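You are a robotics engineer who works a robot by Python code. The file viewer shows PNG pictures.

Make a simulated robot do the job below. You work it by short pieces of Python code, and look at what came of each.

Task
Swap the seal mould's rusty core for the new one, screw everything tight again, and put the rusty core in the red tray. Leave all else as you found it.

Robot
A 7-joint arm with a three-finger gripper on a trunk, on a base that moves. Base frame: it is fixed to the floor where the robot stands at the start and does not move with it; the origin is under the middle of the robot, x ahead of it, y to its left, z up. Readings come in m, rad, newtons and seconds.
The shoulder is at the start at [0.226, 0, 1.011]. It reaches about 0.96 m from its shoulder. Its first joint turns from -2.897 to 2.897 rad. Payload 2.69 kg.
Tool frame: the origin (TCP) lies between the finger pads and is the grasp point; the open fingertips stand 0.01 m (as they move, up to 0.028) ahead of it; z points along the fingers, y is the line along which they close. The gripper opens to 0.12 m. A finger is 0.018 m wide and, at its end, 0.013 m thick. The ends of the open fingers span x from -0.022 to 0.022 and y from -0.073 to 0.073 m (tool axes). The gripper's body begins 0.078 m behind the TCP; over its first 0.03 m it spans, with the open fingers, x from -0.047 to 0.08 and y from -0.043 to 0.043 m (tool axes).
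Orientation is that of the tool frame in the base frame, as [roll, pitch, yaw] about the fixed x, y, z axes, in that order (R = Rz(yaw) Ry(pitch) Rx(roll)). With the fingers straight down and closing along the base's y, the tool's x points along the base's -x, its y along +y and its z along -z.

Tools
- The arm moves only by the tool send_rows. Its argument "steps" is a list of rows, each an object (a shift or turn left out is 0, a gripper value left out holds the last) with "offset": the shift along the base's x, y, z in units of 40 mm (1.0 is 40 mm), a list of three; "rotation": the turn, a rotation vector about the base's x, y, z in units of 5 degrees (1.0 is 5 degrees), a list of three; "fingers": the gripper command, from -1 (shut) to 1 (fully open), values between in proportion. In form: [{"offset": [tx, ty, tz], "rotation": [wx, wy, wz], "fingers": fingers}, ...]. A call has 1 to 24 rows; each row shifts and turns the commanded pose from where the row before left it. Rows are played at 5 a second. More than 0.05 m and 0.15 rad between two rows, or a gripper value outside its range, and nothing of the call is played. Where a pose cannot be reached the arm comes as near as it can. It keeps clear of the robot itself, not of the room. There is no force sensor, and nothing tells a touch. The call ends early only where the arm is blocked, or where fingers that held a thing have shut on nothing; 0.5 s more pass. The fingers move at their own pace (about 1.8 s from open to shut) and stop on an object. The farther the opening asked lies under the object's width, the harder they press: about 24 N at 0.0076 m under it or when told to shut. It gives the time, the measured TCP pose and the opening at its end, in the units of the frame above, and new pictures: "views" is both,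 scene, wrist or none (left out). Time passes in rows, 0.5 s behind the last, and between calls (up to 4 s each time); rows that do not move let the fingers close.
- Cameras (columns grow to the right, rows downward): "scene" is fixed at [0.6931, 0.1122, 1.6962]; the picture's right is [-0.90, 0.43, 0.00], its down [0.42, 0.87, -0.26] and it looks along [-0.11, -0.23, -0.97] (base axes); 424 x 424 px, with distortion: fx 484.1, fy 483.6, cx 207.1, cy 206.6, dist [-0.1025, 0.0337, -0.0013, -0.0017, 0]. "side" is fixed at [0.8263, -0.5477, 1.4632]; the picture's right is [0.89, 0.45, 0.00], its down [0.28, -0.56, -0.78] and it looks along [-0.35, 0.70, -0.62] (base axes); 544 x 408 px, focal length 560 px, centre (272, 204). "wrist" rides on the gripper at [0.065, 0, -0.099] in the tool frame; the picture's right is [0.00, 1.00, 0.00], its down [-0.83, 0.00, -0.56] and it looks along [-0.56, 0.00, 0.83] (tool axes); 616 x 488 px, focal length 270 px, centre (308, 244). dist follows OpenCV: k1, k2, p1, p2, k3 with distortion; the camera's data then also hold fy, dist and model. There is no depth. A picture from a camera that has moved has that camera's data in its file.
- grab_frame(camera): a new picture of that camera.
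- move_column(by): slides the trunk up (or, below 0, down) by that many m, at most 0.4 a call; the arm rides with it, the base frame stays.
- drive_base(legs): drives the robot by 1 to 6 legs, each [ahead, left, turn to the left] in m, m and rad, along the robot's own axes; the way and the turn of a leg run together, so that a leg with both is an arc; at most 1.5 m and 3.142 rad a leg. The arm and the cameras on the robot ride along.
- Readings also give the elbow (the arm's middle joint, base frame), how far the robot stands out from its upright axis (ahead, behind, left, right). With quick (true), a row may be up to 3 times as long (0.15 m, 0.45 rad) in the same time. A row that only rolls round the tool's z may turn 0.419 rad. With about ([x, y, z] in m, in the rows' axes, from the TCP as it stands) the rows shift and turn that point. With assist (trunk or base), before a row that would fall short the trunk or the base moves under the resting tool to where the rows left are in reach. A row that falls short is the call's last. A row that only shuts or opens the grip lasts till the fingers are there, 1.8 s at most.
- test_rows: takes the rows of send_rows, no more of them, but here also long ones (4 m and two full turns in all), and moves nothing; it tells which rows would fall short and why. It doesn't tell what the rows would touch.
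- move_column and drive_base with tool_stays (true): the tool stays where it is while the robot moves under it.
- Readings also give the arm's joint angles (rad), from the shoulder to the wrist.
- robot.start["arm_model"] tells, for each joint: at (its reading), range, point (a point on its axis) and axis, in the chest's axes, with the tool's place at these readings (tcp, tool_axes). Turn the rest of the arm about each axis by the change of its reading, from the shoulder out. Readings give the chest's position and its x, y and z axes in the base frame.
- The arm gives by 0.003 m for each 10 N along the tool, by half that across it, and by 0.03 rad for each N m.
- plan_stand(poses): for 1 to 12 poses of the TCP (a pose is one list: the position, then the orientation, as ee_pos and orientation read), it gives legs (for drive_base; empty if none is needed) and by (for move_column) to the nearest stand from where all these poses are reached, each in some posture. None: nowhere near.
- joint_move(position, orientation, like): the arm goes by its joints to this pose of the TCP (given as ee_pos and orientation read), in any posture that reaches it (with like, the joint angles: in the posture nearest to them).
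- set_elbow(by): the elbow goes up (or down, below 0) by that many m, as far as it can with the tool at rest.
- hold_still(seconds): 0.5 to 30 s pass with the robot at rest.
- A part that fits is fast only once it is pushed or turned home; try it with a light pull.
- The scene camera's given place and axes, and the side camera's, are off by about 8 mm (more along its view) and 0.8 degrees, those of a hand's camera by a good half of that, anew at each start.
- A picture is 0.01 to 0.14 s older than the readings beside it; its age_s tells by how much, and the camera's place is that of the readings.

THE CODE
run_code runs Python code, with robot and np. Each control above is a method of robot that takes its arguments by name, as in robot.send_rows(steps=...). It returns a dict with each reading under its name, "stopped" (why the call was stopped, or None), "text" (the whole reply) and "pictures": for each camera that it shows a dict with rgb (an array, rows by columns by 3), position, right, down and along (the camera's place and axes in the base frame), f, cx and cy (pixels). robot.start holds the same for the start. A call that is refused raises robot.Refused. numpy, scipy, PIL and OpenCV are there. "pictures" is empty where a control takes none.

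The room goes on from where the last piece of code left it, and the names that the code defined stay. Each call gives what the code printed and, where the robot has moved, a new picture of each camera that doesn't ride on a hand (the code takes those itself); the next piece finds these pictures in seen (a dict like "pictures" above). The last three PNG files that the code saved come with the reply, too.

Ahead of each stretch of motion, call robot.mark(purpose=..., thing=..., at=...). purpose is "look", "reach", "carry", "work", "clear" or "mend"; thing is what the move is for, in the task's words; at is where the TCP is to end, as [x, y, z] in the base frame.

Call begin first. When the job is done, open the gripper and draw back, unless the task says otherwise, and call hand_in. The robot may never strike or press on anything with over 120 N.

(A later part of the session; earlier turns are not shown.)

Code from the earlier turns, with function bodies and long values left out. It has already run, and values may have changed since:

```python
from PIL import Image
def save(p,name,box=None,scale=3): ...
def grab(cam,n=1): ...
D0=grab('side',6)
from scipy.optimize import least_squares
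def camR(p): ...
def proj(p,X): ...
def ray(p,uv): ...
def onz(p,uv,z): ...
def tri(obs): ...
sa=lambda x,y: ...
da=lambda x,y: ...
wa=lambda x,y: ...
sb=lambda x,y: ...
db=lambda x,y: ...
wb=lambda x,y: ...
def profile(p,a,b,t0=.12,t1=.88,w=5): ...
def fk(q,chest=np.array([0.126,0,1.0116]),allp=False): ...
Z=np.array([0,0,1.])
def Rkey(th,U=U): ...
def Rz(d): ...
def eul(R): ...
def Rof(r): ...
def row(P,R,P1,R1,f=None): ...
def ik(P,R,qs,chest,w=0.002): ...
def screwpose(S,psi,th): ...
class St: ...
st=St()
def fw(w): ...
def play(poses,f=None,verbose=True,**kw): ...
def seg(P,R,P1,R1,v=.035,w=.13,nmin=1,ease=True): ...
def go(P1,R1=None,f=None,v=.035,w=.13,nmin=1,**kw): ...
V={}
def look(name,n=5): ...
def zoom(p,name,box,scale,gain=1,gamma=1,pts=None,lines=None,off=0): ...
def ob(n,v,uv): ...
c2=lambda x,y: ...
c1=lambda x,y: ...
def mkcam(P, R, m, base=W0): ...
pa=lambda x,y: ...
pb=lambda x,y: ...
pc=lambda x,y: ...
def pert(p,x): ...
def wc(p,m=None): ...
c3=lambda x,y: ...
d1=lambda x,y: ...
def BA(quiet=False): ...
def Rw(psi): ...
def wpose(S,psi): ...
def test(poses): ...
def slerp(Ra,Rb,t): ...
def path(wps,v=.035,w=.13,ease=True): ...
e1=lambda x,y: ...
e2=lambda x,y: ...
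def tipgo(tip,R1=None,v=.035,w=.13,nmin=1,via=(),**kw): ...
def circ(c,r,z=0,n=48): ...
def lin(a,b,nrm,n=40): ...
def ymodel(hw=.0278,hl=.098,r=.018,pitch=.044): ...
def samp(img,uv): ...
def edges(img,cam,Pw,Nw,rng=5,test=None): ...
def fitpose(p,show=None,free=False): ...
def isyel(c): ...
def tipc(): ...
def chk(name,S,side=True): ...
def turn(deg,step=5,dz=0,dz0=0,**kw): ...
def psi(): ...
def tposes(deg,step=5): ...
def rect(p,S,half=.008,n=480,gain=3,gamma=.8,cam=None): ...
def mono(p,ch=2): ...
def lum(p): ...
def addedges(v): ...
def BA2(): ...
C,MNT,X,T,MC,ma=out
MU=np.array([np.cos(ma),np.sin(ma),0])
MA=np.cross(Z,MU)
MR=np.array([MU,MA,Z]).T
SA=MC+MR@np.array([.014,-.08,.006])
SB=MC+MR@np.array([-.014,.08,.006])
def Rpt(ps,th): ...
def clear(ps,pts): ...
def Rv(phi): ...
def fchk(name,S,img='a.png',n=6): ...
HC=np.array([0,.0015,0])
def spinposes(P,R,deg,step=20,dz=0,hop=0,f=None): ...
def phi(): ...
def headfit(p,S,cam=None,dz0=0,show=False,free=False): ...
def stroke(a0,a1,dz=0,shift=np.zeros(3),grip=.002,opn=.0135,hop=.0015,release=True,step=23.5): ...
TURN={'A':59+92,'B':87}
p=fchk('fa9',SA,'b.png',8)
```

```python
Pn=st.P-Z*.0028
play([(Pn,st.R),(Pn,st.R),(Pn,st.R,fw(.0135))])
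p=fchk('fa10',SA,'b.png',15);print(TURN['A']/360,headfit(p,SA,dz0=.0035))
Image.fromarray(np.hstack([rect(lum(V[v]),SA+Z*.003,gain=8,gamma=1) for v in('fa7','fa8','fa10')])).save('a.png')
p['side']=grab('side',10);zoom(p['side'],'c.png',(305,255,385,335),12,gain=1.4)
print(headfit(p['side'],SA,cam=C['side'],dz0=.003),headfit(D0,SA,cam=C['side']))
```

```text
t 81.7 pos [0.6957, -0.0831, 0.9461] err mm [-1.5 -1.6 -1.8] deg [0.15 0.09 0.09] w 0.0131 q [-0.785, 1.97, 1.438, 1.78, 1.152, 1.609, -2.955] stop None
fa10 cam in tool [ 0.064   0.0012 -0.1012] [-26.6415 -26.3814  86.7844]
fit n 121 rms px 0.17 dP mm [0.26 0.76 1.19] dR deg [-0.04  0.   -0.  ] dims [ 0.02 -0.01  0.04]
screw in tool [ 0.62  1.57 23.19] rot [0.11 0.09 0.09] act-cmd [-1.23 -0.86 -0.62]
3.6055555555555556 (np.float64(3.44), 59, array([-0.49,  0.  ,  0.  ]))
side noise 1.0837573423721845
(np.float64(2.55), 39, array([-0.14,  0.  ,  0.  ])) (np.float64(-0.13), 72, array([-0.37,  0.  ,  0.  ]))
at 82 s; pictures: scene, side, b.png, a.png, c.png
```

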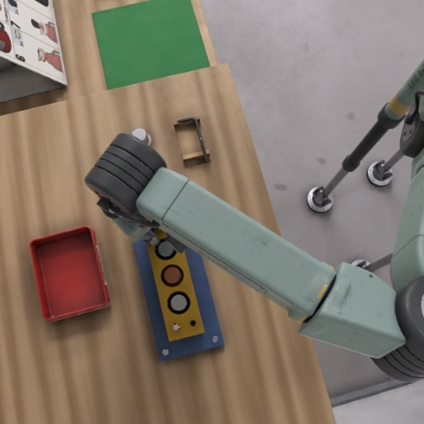

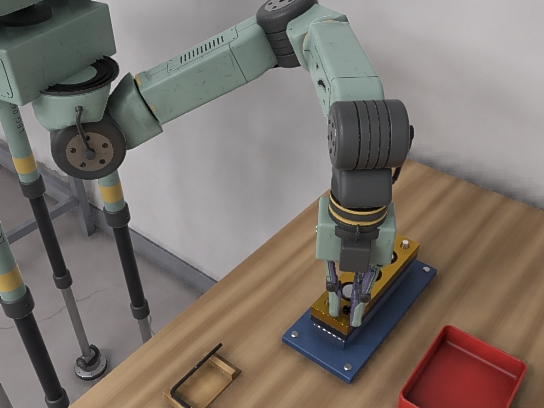

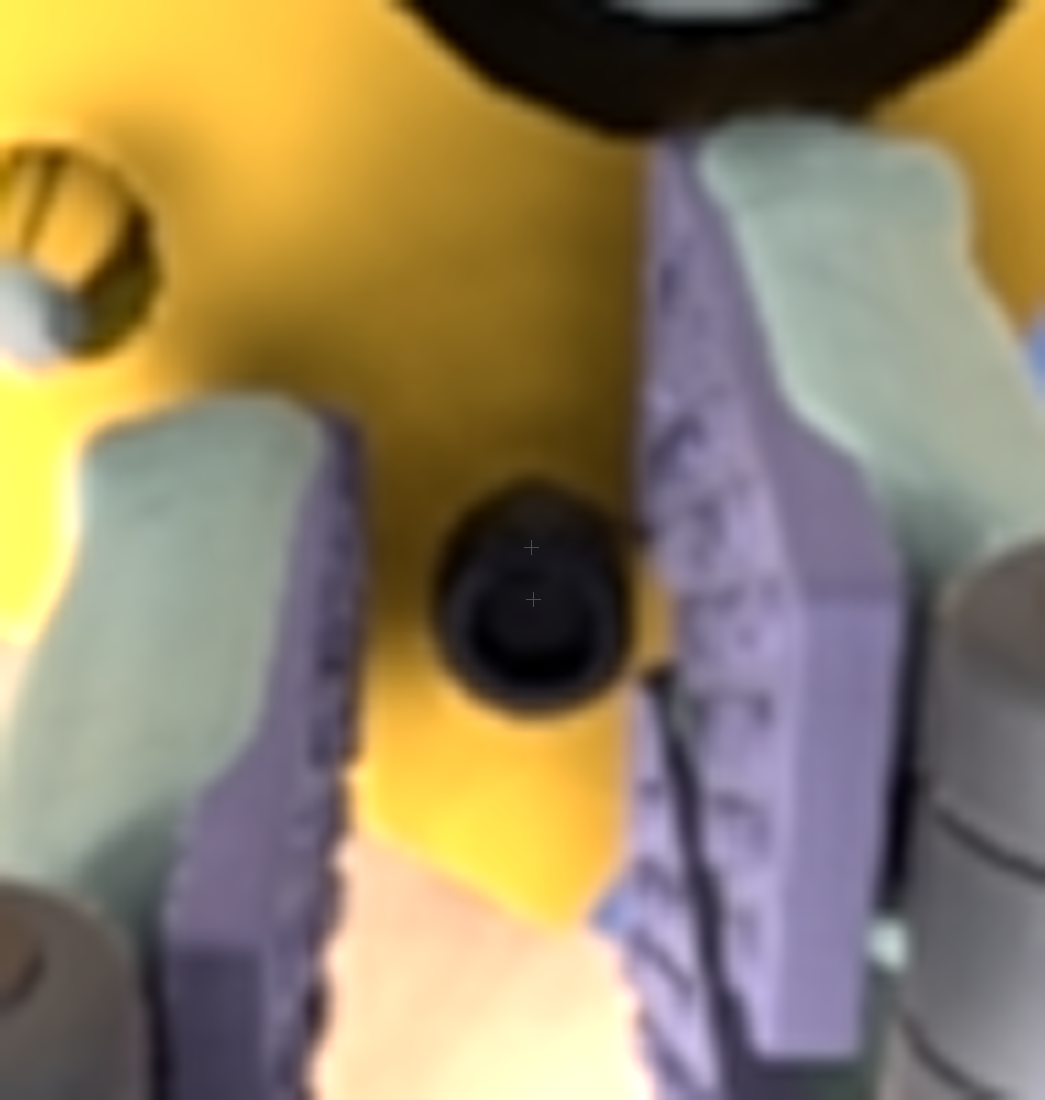

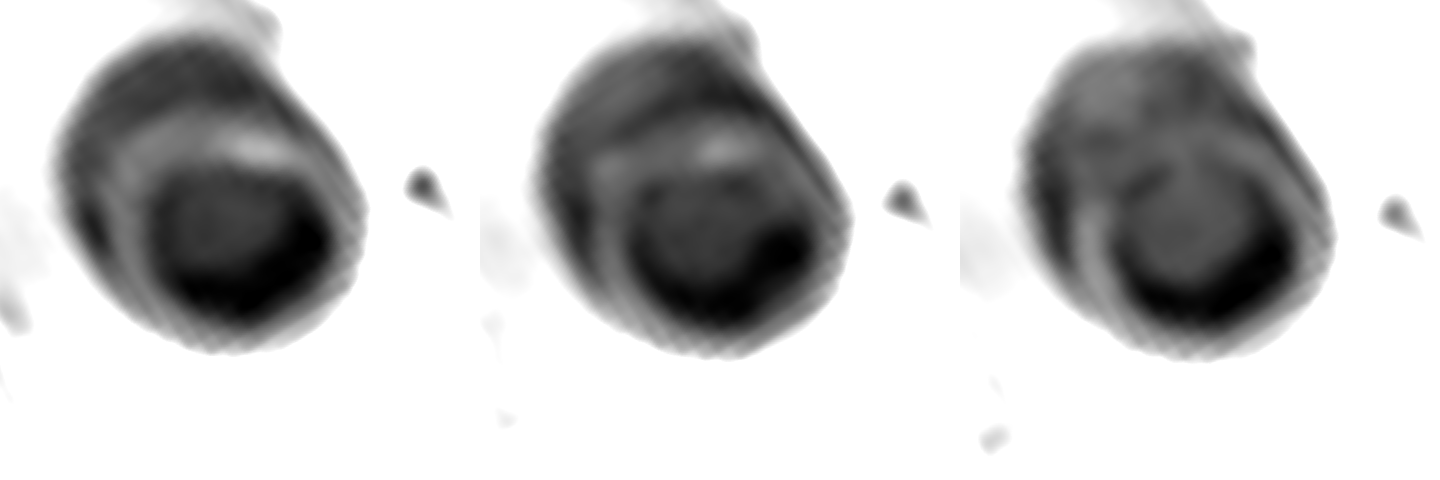

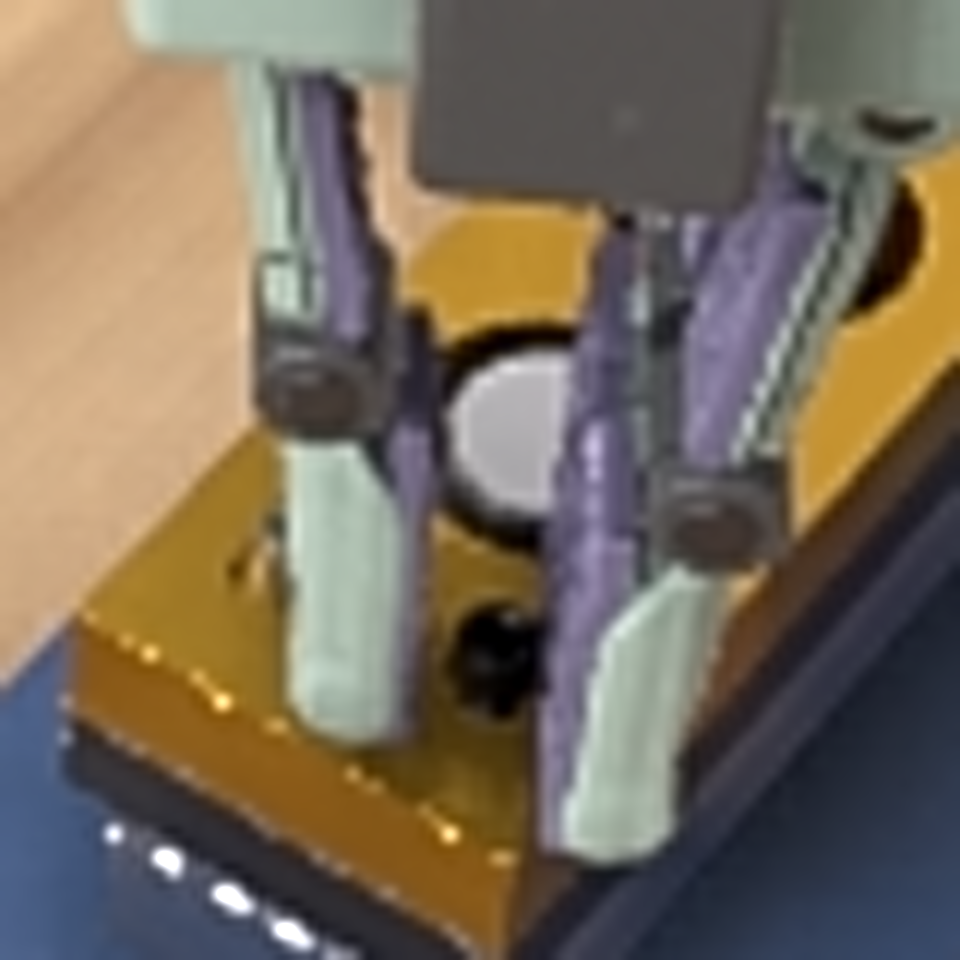

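```python
def topfit(p,S,dz0=0,cam=None,edge=-.63):
    cam=cam or p['cam']
    up=proj(cam,S+Z*.001)[0]-proj(cam,S)[0];a0=np.arctan2(up[1],up[0])
    t=a0+np.radians(np.linspace(-85,85,35));dirs=np.c_[np.cos(t),np.sin(t)]
    side=np.cross(Z,S-cam['position']);side/=np.linalg.norm(side)
    def sup(x):
        c=S+Z*x[0]+side*x[1]
        Pw=np.vstack([c+circ((0,0),r,z,90)[0] for r,z in((.0046,0),(.005,-.0005),(.005,-.006))]);uv=proj(cam,Pw)
        d=uv@dirs.T;return d.max(0)+edge,uv[d.argmax(0)]
    x=np.array([dz0,0.])
    for it in range(3):
        h,q=sup(x);s=np.arange(-3.5,3.51,.1);c=samp(p['flt'],q[:,None]+dirs[:,None]*s[None,:,None]);l=c@[.299,.587,.114]
        g=np.gradient(l,axis=1);wt=np.clip(g-.4*g.max(1)[:,None],0,None);off=(wt*s).sum(1)/(wt.sum(1)+1e-9)
        co=samp(p['flt'],q+dirs*(off+2)[:,None]);ci=samp(p['flt'],q+dirs*(off-2)[:,None])
        ok=(co[:,0]>1.8*co[:,2])&(co[:,0]>ci[:,0]+18)&(ci[:,0]<50);m=(q*dirs).sum(1)+off
        if ok.sum()<4:return np.nan,0,0
        x=least_squares(lambda x:(sup(x)[0]-m)[ok]/.4,x,x_scale=1e-3,loss='soft_l1').x
    return round(float(x[0]*1000),2),round(float(x[1]*1000),2),int(ok.sum())
print([topfit(V['fa%d'%k],SA,.002) for k in range(11)])
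robot.mark(purpose='work',thing='first screw',at=list(st.P))
last=topfit(V['fa10'],SA,.003)[0]
for k in range(11,17):
    r=stroke(-83,32,dz=.0003);TURN['A']+=115
    p=fchk('fa%d'%k,SA,'b.png',8);h=topfit(p,SA,dz0=TURN['A']/360e3);print('turned',TURN['A'],'expected',round(TURN['A']/360,2),'rise',h)
    if r['stopped'] or not abs(h[0]-last-.32)<.2 or abs(h[1])>.2:break
    last=h[0]
zoom(grab('side',4),'c.png',(305,255,385,335),12,gain=1.4)
```

```text
[(0.81, 0.09, 24), (1.1, 0.14, 35), (1.45, 0.14, 35), (1.8, 0.1, 35), (2.04, 0.12, 33), (2.44, 0.12, 31), (2.86, 0.23, 24), (3.11, 0.07, 29), (3.29, -0.01, 29), (3.65, 0.15, 13), (3.72, 0.09, 30)]
t 85.6 pos [0.6956, -0.0829, 0.9462] err mm [-1.6 -1.4 -2. ] deg [0.17 0.03 0.55] w 0.0131 q [-0.789, 1.981, 1.447, 1.782, 1.143, 1.6, -2.958] stop None
fa11 cam in tool [ 0.0649  0.0004 -0.1007] [-26.5189 -26.4943  86.9308]
fit n 121 rms px 0.17 dP mm [0.27 0.79 1.11] dR deg [-0.03  0.01 -0.02] dims [ 0.02 -0.01  0.05]
screw in tool [ 0.36  1.55 23.2 ] rot [0.14 0.04 0.52] act-cmd [-1.32 -0.63 -0.9 ]
turned 1413 expected 3.92 rise (3.97, 0.04, 30)
t 89.5 pos [0.6964, -0.0815, 0.9486] err mm [-0.8 -0.   0.1] deg [ 0.07 -0.01  0.2 ] w 0.0131 q [-0.791, 1.991, 1.452, 1.782, 1.136, 1.592, -2.95] stop None
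fa12 cam in tool [ 0.0646 -0.0013 -0.0987] [-26.4909 -26.3323  86.8432]
fit n 121 rms px 0.17 dP mm [-0.59 -0.65 -0.46] dR deg [-0.03  0.    0.03] dims [ 0.01 -0.    0.05]
screw in tool [ 0.43  1.62 24.03] rot [ 0.03 -0.01  0.24] act-cmd [-1.38 -0.67 -0.37]
turned 1528 expected 4.24 rise (4.44, 0.04, 30)
t 93.3 pos [0.6966, -0.0812, 0.949] err mm [-0.6  0.3  0.2] deg [0.14 0.27 0.49] w 0.0131 q [-0.789, 2.009, 1.466, 1.777, 1.119, 1.581, -2.944] stop None
fa13 cam in tool [ 0.0653 -0.0006 -0.0984] [-26.4982 -26.3472  86.8507]
fit n 120 rms px 0.16 dP mm [-0.58 -0.67 -0.53] dR deg [-0.03  0.    0.01] dims [ 0.01 -0.    0.04]
screw in tool [ 0.15  1.42 24.36] rot [0.11 0.28 0.5 ] act-cmd [-1.17 -0.39 -0.33]
turned 1643 expected 4.56 rise (4.65, 0.04, 31)
t 97.5 pos [0.6964, -0.0815, 0.949] err mm [-0.8 -0.  -0.1] deg [-0.09  0.25  0.32] w 0.0131 q [-0.792, 2.005, 1.464, 1.777, 1.119, 1.58, -2.939] stop None
fa14 cam in tool [ 0.0654 -0.0007 -0.0995] [-26.5598 -26.5089  86.8264]
fit n 121 rms px 0.17 dP mm [-0.62 -0.66 -0.5 ] dR deg [-0.04  0.01 -0.01] dims [ 0.01 -0.    0.04]
screw in tool [ 0.45  1.78 24.39] rot [-0.14  0.25  0.31] act-cmd [-1.41 -0.68 -0.6 ]
turned 1758 expected 4.88 rise (5.61, 0.03, 28)
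side noise 1.0817447856359077
at 98 s; pictures: scene, side, b.png, c.png
```

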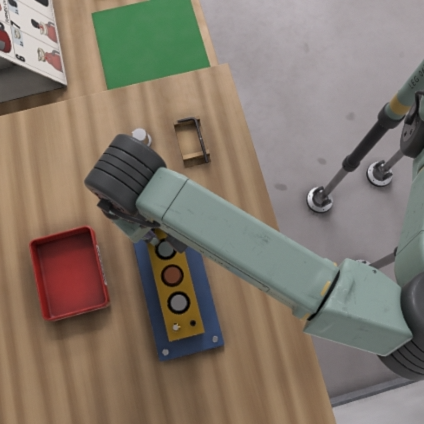

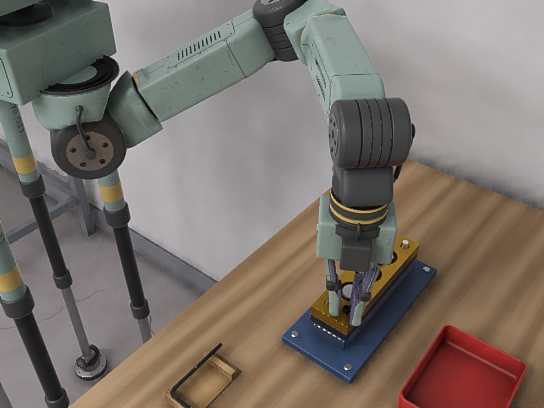

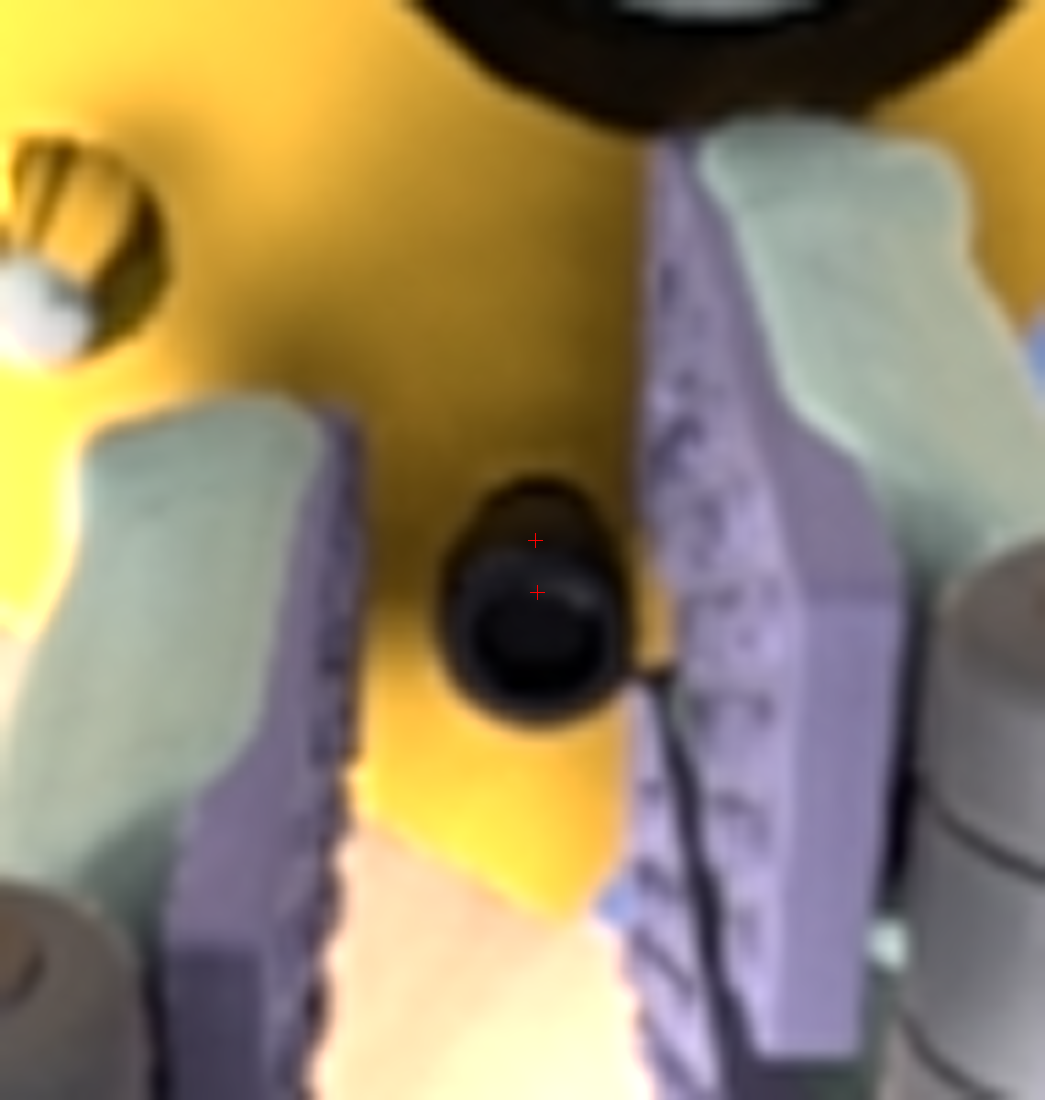

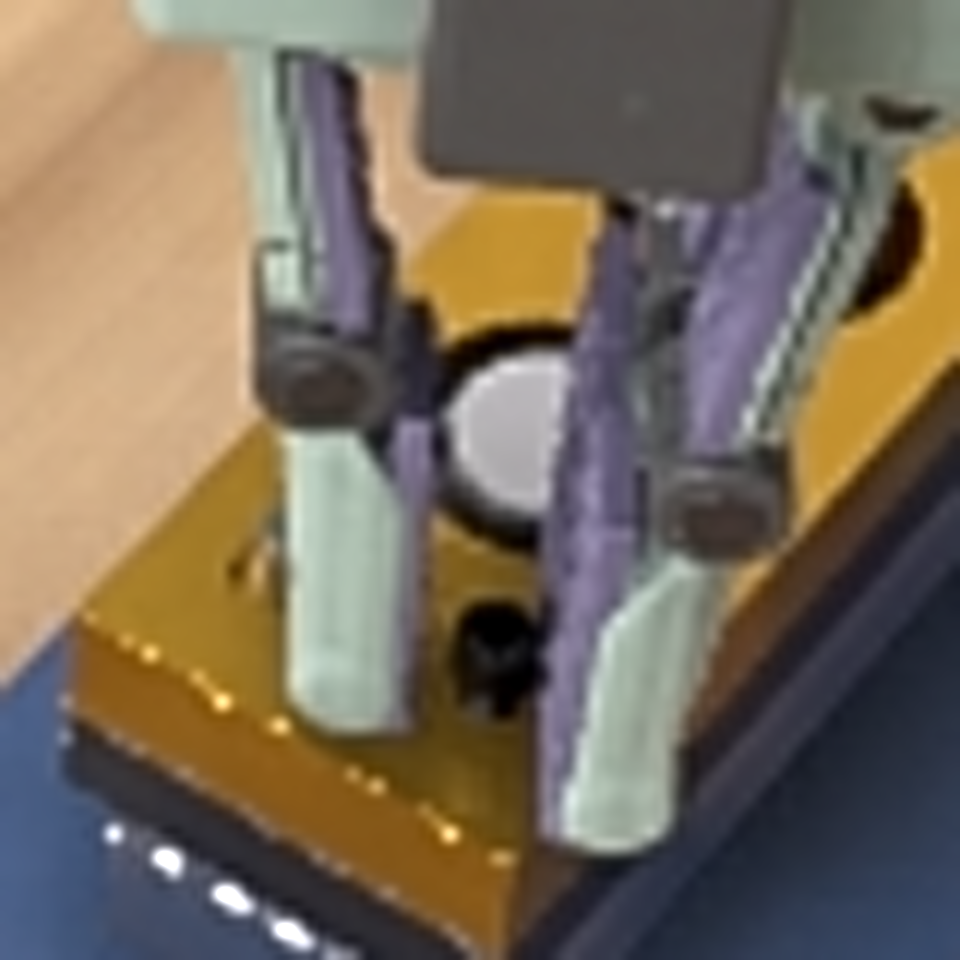

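```python
r=stroke(-40,32,dz=.004,release=False)
p=fchk('fa15',SA,'b.png',8);print([topfit(p,SA,dz0=d) for d in(.005,.009)])
zoom(grab('side',4),'c.png',(305,255,385,335),12,gain=1.4)
# plate thicknesses from the end view
cam=V['w11']['cam']
def box(hw,hl,z0,z1):
    c=[(hw,hl),(-hw,hl),(-hw,-hl),(hw,-hl),(hw,hl)]
    return [np.array([(x,y,z) for x,y in c]) for z in(z0,z1)]+[np.array([(x,y,z0),(x,y,z1)]) for x,y in c[:4]]
def onplane(cam,uv,P,n): d=ray(cam,uv);return cam['position']+d*((P-cam['position'])@n)/(d@n)
for nm,uv,a in[('y top',(445,14),.098),('y bot',(377,24),.098),('dark bot',(334,29),.098),('y top2',(519,396),.098),('y bot2',(460,381),.098),('dark bot2',(427,374),.098)]:
    print(nm,(onplane(cam,np.array(uv)/2.5,MC+MA*a,MA)-MC)@MR*1000)
for uv in[(276,69),(355,336)]:print((onz(cam,np.array(uv)/2.5,X['c1'][2])-MC)@MR*1000)
zoom(V['w11'],'a.png',(90,0,230,175),8,gain=2.5,gamma=.8)
```

```text
t 100.8 pos [0.6955, -0.0822, 0.9529] err mm [-1.7 -0.7 -0.2] deg [0.09 0.25 0.37] w 0.0067 q [-0.791, 2.016, 1.463, 1.773, 1.11, 1.583, -2.939] stop None
fa15 cam in tool [ 0.0655 -0.0016 -0.1006] [-26.4153 -26.4403  86.8848]
fit n 124 rms px 0.14 dP mm [ 0.1   0.51 -0.03] dR deg [-0.02  0.01  0.02] dims [ 0.01 -0.    0.03]
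screw in tool [-0.15  1.77 28.75] rot [0.07 0.26 0.39] act-cmd [-1.59 -0.21 -0.24]
[(9.12, -0.24, 14), (9.12, -0.24, 14)]
side noise 1.0811195544573142
y top [28.0697 98.      0.3333]
y bot [ 27.8532  98.     -15.7332]
dark bot [ 27.8621  98.     -26.9615]
y top2 [-27.9239  98.       0.3067]
y bot2 [-27.3888  98.     -16.2991]
dark bot2 [-27.3653  98.     -26.4506]
[ 24.365   91.6743 -57.602 ]
[-24.1596  92.4987 -57.602 ]
at 101 s; pictures: scene, side, b.png, c.png, a.png
```

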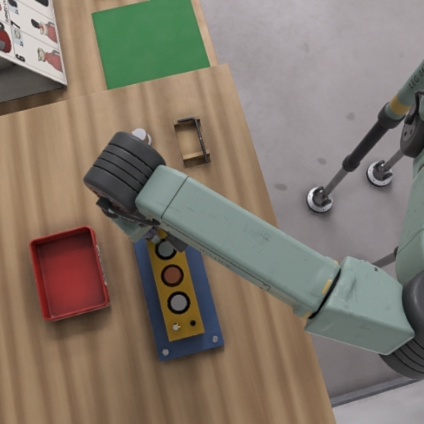

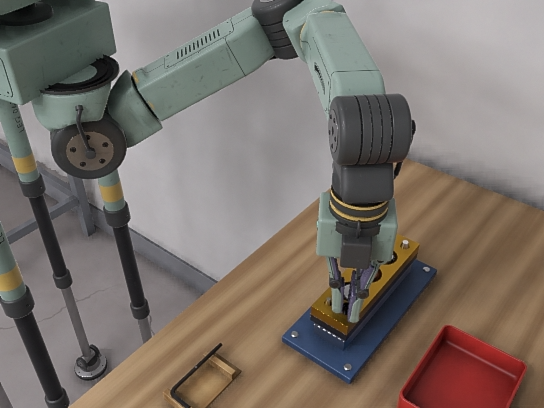

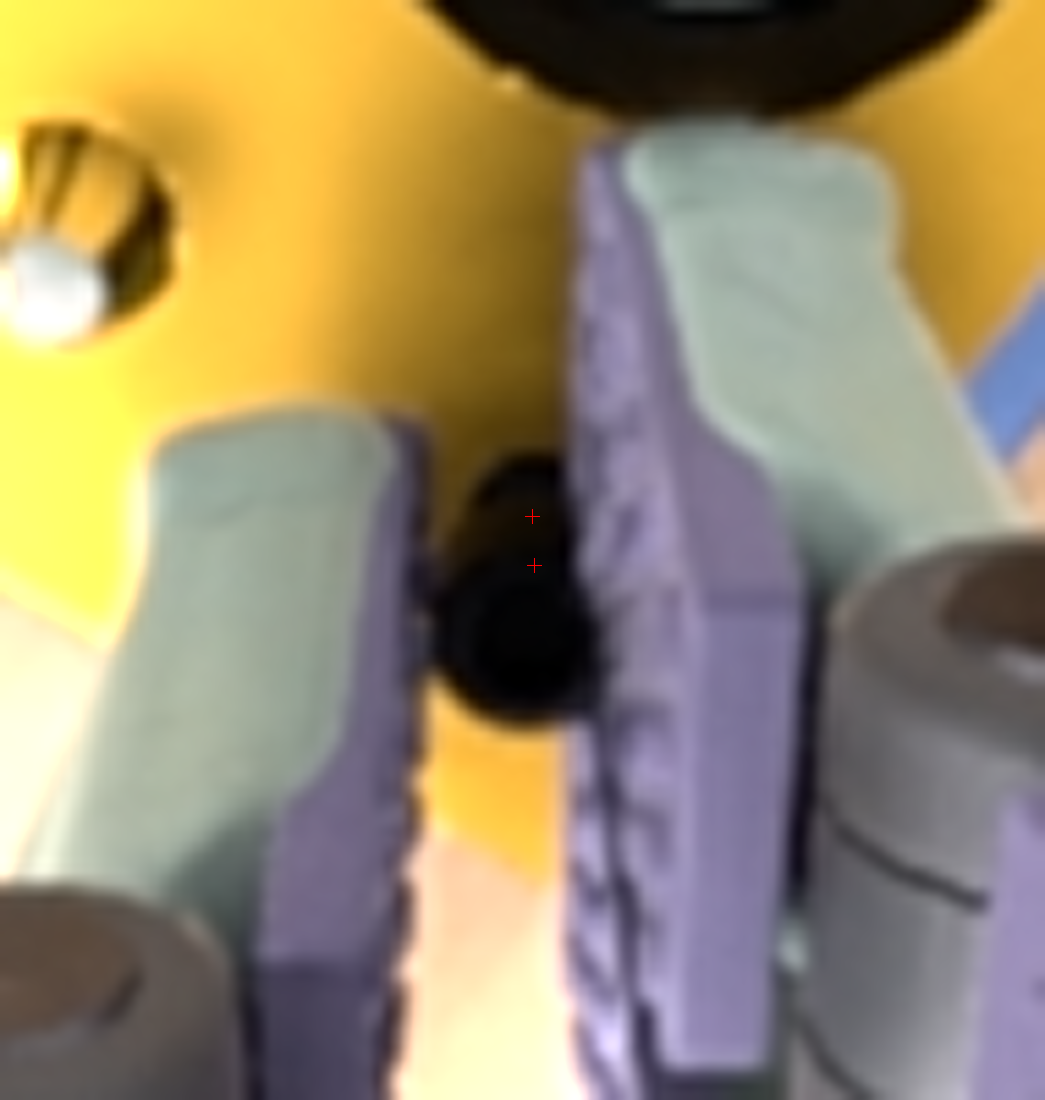

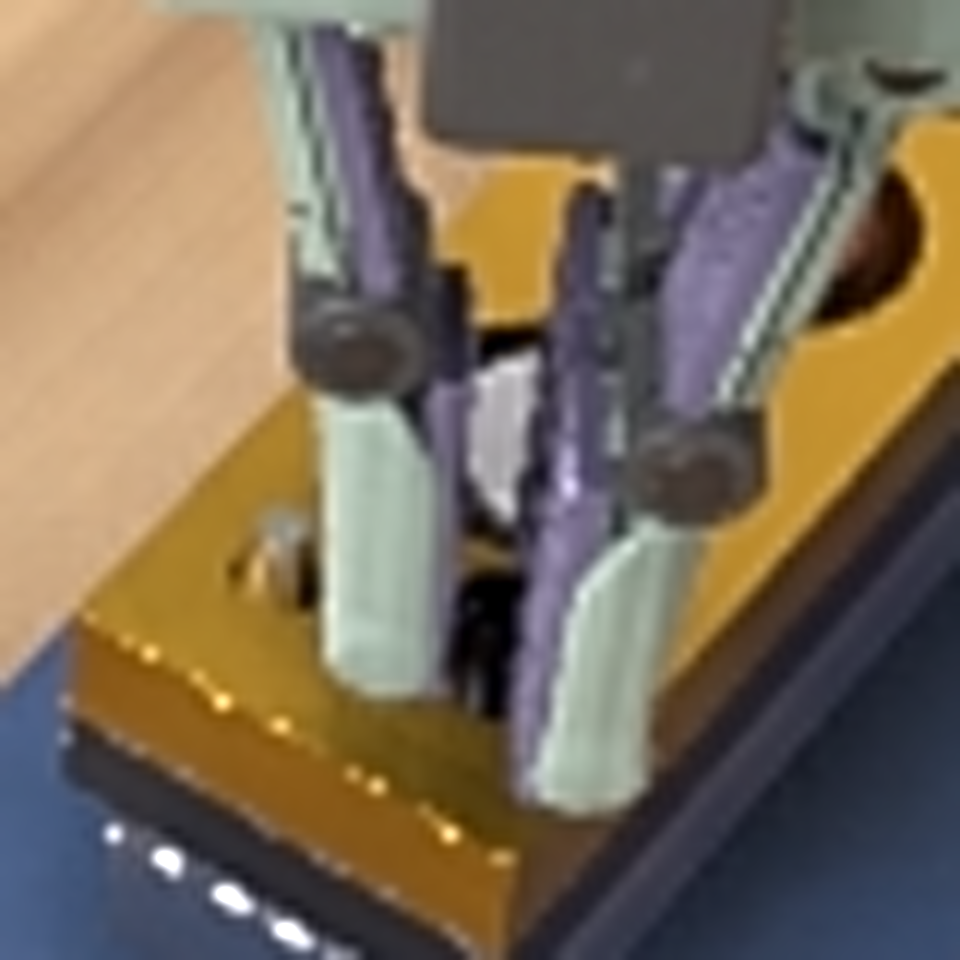

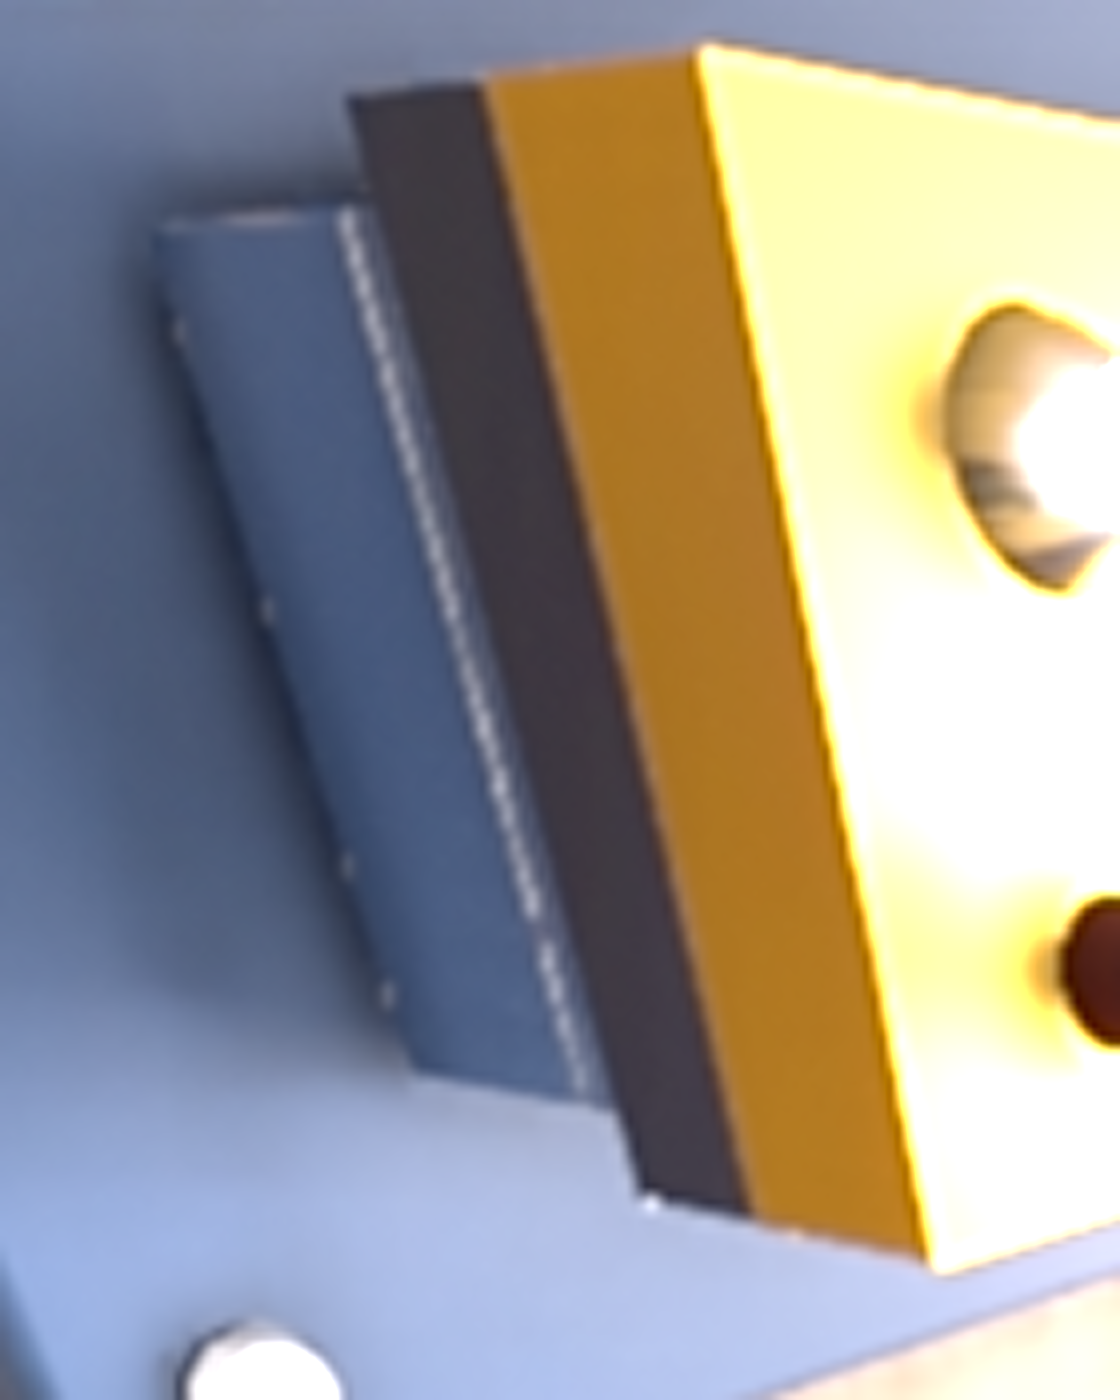

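```python
robot.mark(purpose='clear',thing='first screw',at=list(st.P-Z*.004))
Pn=st.P-Z*.004
play([(Pn,st.R),(Pn,st.R),(Pn,st.R,fw(.015))])
p=fchk('fa16',SA,'a.png',8);print(topfit(p,SA,dz0=.005))
bias=np.array([-.0012,-.0003,-.0007])
R1=Rv(102);PB=np.r_[SB[:2],MC[2]+.0287]-R1@HC
robot.mark(purpose='reach',thing='second screw',at=list(PB))
Pa=st.P.copy();Pb=PB+Z*.007-bias;n=14;ps=[]
for i in range(1,n+1):
    t=i/n;s=np.clip((i-1)/(n-2.5),0,1);s=s*s*(3-2*s)
    ps.append((Pa+(Pb-Pa)*s+Z*.022*np.sin(np.pi*t)**.45,Rv(32-290*np.clip((i-.7)/(n-1.2),0,1))))
print(test(ps))
play(ps,quick=True)
p=fchk('fb0',SB,'b.png',8);print(topfit(p,SB),st.r['text'])
```

```text
t 101.7 pos [0.6961, -0.0807, 0.9499] err mm [-1.1  0.8  0.8] deg [0.09 0.25 0.26] w 0.015 q [-0.791, 2.011, 1.47, 1.778, 1.117, 1.576, -2.939] stop None
fa16 cam in tool [ 0.0646 -0.0004 -0.0989] [-26.5927 -26.4248  86.8217]
fit n 123 rms px 0.15 dP mm [-0.49 -0.84 -1.23] dR deg [-0.06  0.01  0.02] dims [ 0.01 -0.    0.04]
screw in tool [-0.26  1.7  24.56] rot [0.03 0.26 0.28] act-cmd [-1.59 -0.06 -0.44]
(4.61, -0.23, 35)
every row is in reach
t 105.0 pos [0.7034, 0.079, 0.9542] err mm [-0.3 -1.  -0.3] deg [-0.38 -0.17 -0.12] w 0.015 q [-1.086, 1.836, 1.326, 1.751, 1.258, 1.751, 2.412] stop None
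fb0 cam in tool [ 0.0661  0.0007 -0.0975] [-26.4243 -26.2151  86.9908]
fit n 190 rms px 0.18 dP mm [-0.62  0.38 -0.65] dR deg [ 0.02 -0.01  0.01] dims [ 0.02 -0.   -0.02]
screw in tool [ 0.4   1.97 29.43] rot [-0.36 -0.19 -0.1 ] act-cmd [-0.9  -0.59 -0.96]
(0.45, 0.14, 32) time_s: 105.0
ee_pos: [0.7034, 0.079, 0.9542]
orientation: [-3.135, 0.003, -3.14]
width: 0.015
joint angles: [-1.086, 1.836, 1.326, 1.751, 1.258, 1.751, 2.412]
elbow: [0.4205, 0.2876, 1.1124]
joints allow a turn about the tool's z of: [0.524, -5.411]
trunk travel left (down, up): [-0.588, 0.025]
robot x, y, heading: [0.0015, -0.003, -0.001]
stands out: [0.754, 0.306, 0.36, 0.306]
chest position: [0.1256, -0.0002, 1.0104]
chest axes: [[1.0, 0.0, -0.0001], [0.0, 1.0, 0.0], [0.0001, 0.0, 1.0]]
at 105 s; pictures: scene, side, a.png, b.png
```

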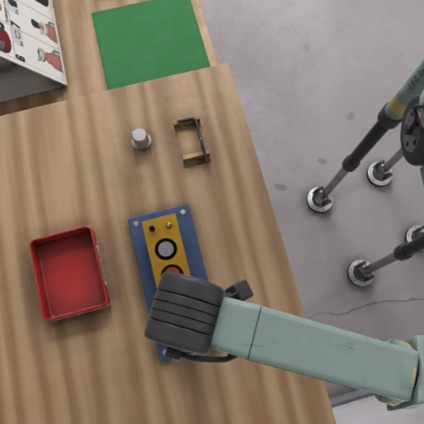

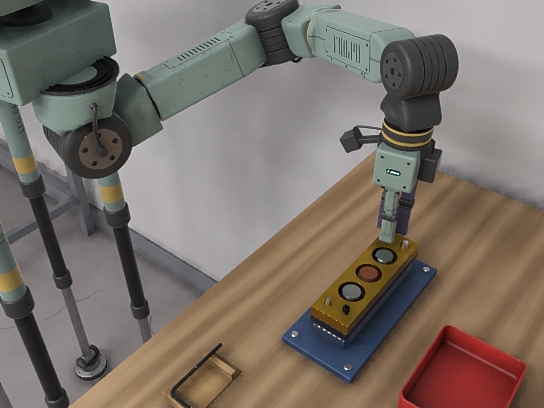

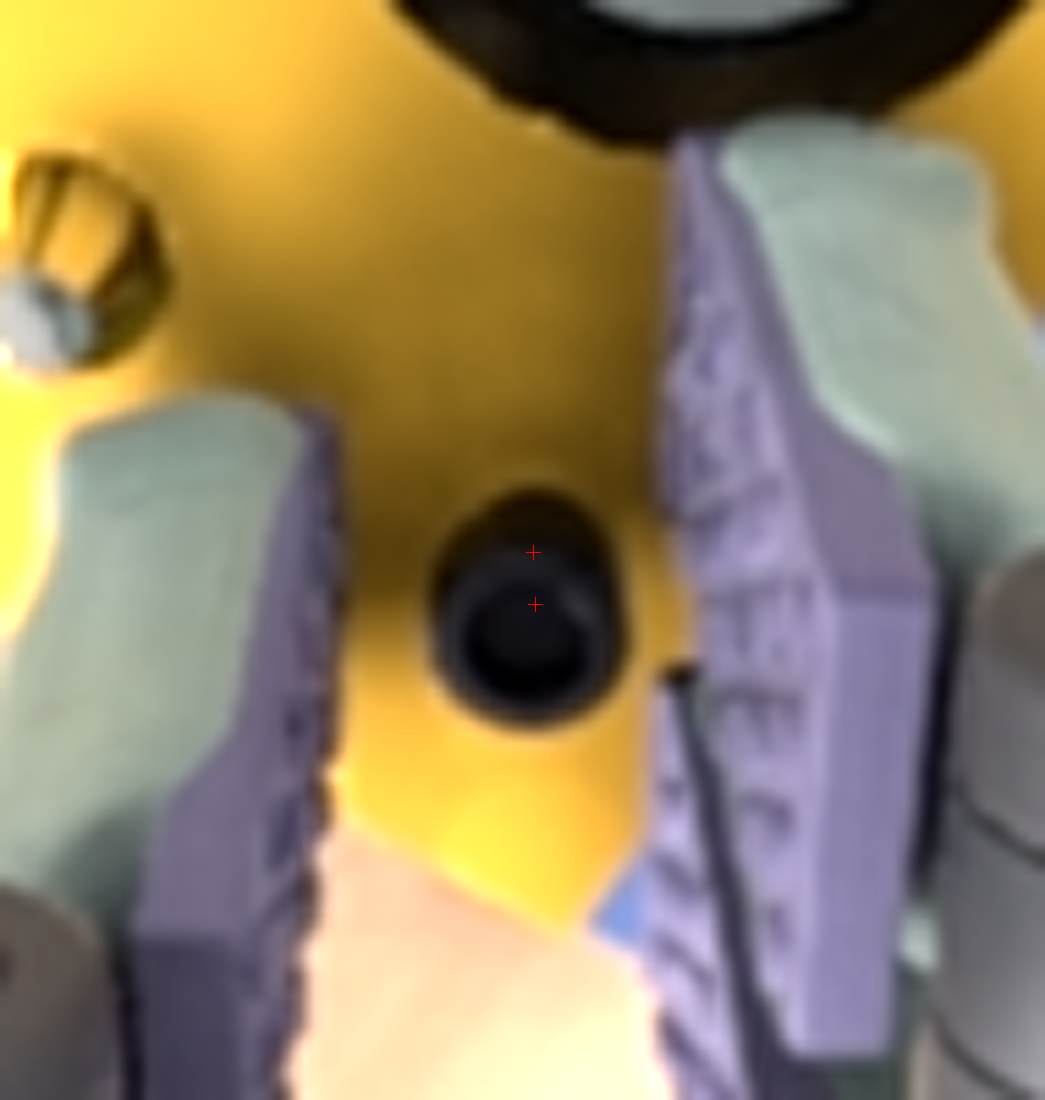

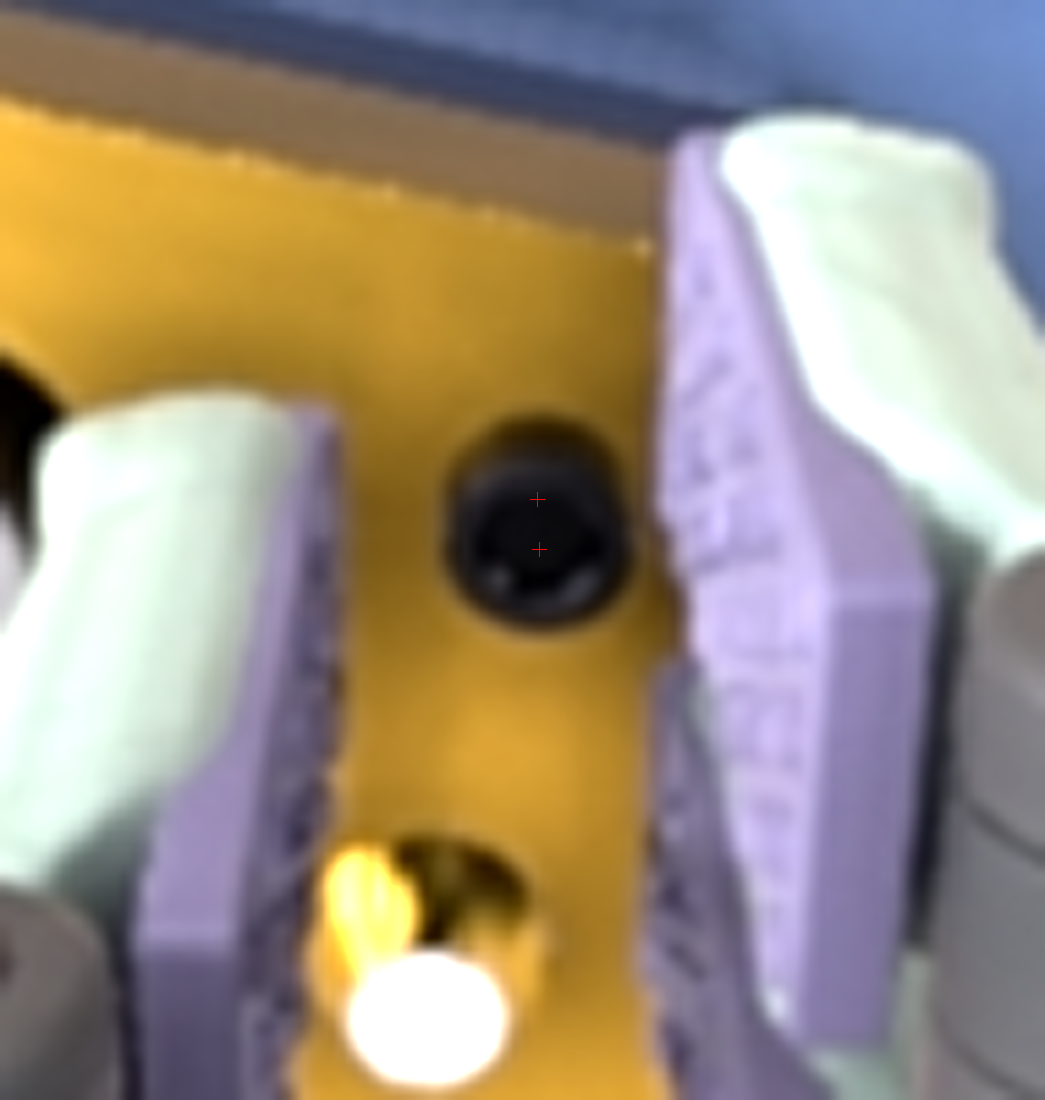

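```python
def stroke2(a0,a1,dz=0,shift=np.zeros(3),grip=.002,opn=.0135,hop=.005,side=.0015,release=True,step=23.5):
    ps=[];P,R=st.P+shift,st.R
    back=(a0-phi()+180)%360-180
    if abs(back)>.5:
        b=spinposes(P,R,back,23.5);n=len(b)
        for i,(p_,r_,_) in enumerate(b):
            k=min(1,(i+1)/2,(n-1-i)/2)
            ps.append((p_+Z*hop*k+r_[:,1]*side*k,r_,None))
        P,R=ps[-1][:2]
    ps+=[(P,R,None),(P,R,fw(grip))]
    ps+=spinposes(P,R,a1-a0,step,dz=dz);P,R=ps[-1][:2]
    if release: ps+=[(P,R,None),(P,R,fw(opn))]
    try: return play(ps)
    except robot.Refused as e:
        print('refused:',e);return play(ps,quick=True)
robot.mark(purpose='work',thing='second screw',at=list(PB))
sh=st.R@np.array([.0004,.0005,.0066])
Pn=st.P+sh
ps=[(st.P+sh/2,st.R,None),(Pn,st.R,None),(Pn,st.R,None),(Pn,st.R,fw(.002))]+spinposes(Pn,st.R,156,23.5,dz=.0003)
ps+=[ps[-1],(ps[-1][0],ps[-1][1],fw(.0135))]
play(ps);TURN['B']+=156
p=fchk('fb1',SB,'a.png',8);print('expected',round(TURN['B']/360,2),topfit(p,SB))
r=stroke2(102,258,dz=.0003);TURN['B']+=156
p=fchk('fb2',SB,'b.png',8);print('expected',round(TURN['B']/360,2),topfit(p,SB))
```

```text
t 108.5 pos [0.7033, 0.0824, 0.9479] err mm [-0.6 -0.9 -0.3] deg [ 0.17 -0.14  0.13] w 0.013 q [-1.117, 1.96, 1.44, 1.761, 1.166, 1.616, -0.265] stop None
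fb1 cam in tool [ 0.0645  0.0003 -0.1   ] [-26.6072 -26.2941  86.8654]
fit n 156 rms px 0.16 dP mm [-0.32  0.42 -0.3 ] dR deg [-0.02  0.04 -0.05] dims [-0.    0.01  0.02]
screw in tool [ 0.19  1.78 23.49] rot [ 0.14 -0.09  0.08] act-cmd [-0.9  -0.53 -0.6 ]
expected 0.68 (0.4, -0.06, 31)
refused: row 1 steps farther than a row can; nothing moved
t 112.8 pos [0.7041, 0.0823, 0.9467] err mm [ 0.2 -1.  -1.8] deg [0.3  0.18 0.07] w 0.013 q [-1.107, 1.929, 1.417, 1.756, 1.192, 1.653, -0.278] stop None
fb2 cam in tool [ 0.0634 -0.001  -0.1006] [-26.5153 -26.3985  86.9408]
fit n 151 rms px 0.17 dP mm [-1.02  0.44  0.08] dR deg [-0.02  0.07 -0.04] dims [-0.01  0.01  0.02]
screw in tool [ 0.21  1.74 22.67] rot [0.29 0.25 0.04] act-cmd [-0.79 -0.6  -1.72]
expected 1.11 (0.76, -0.06, 27)
at 113 s; pictures: scene, side, a.png, b.png
```

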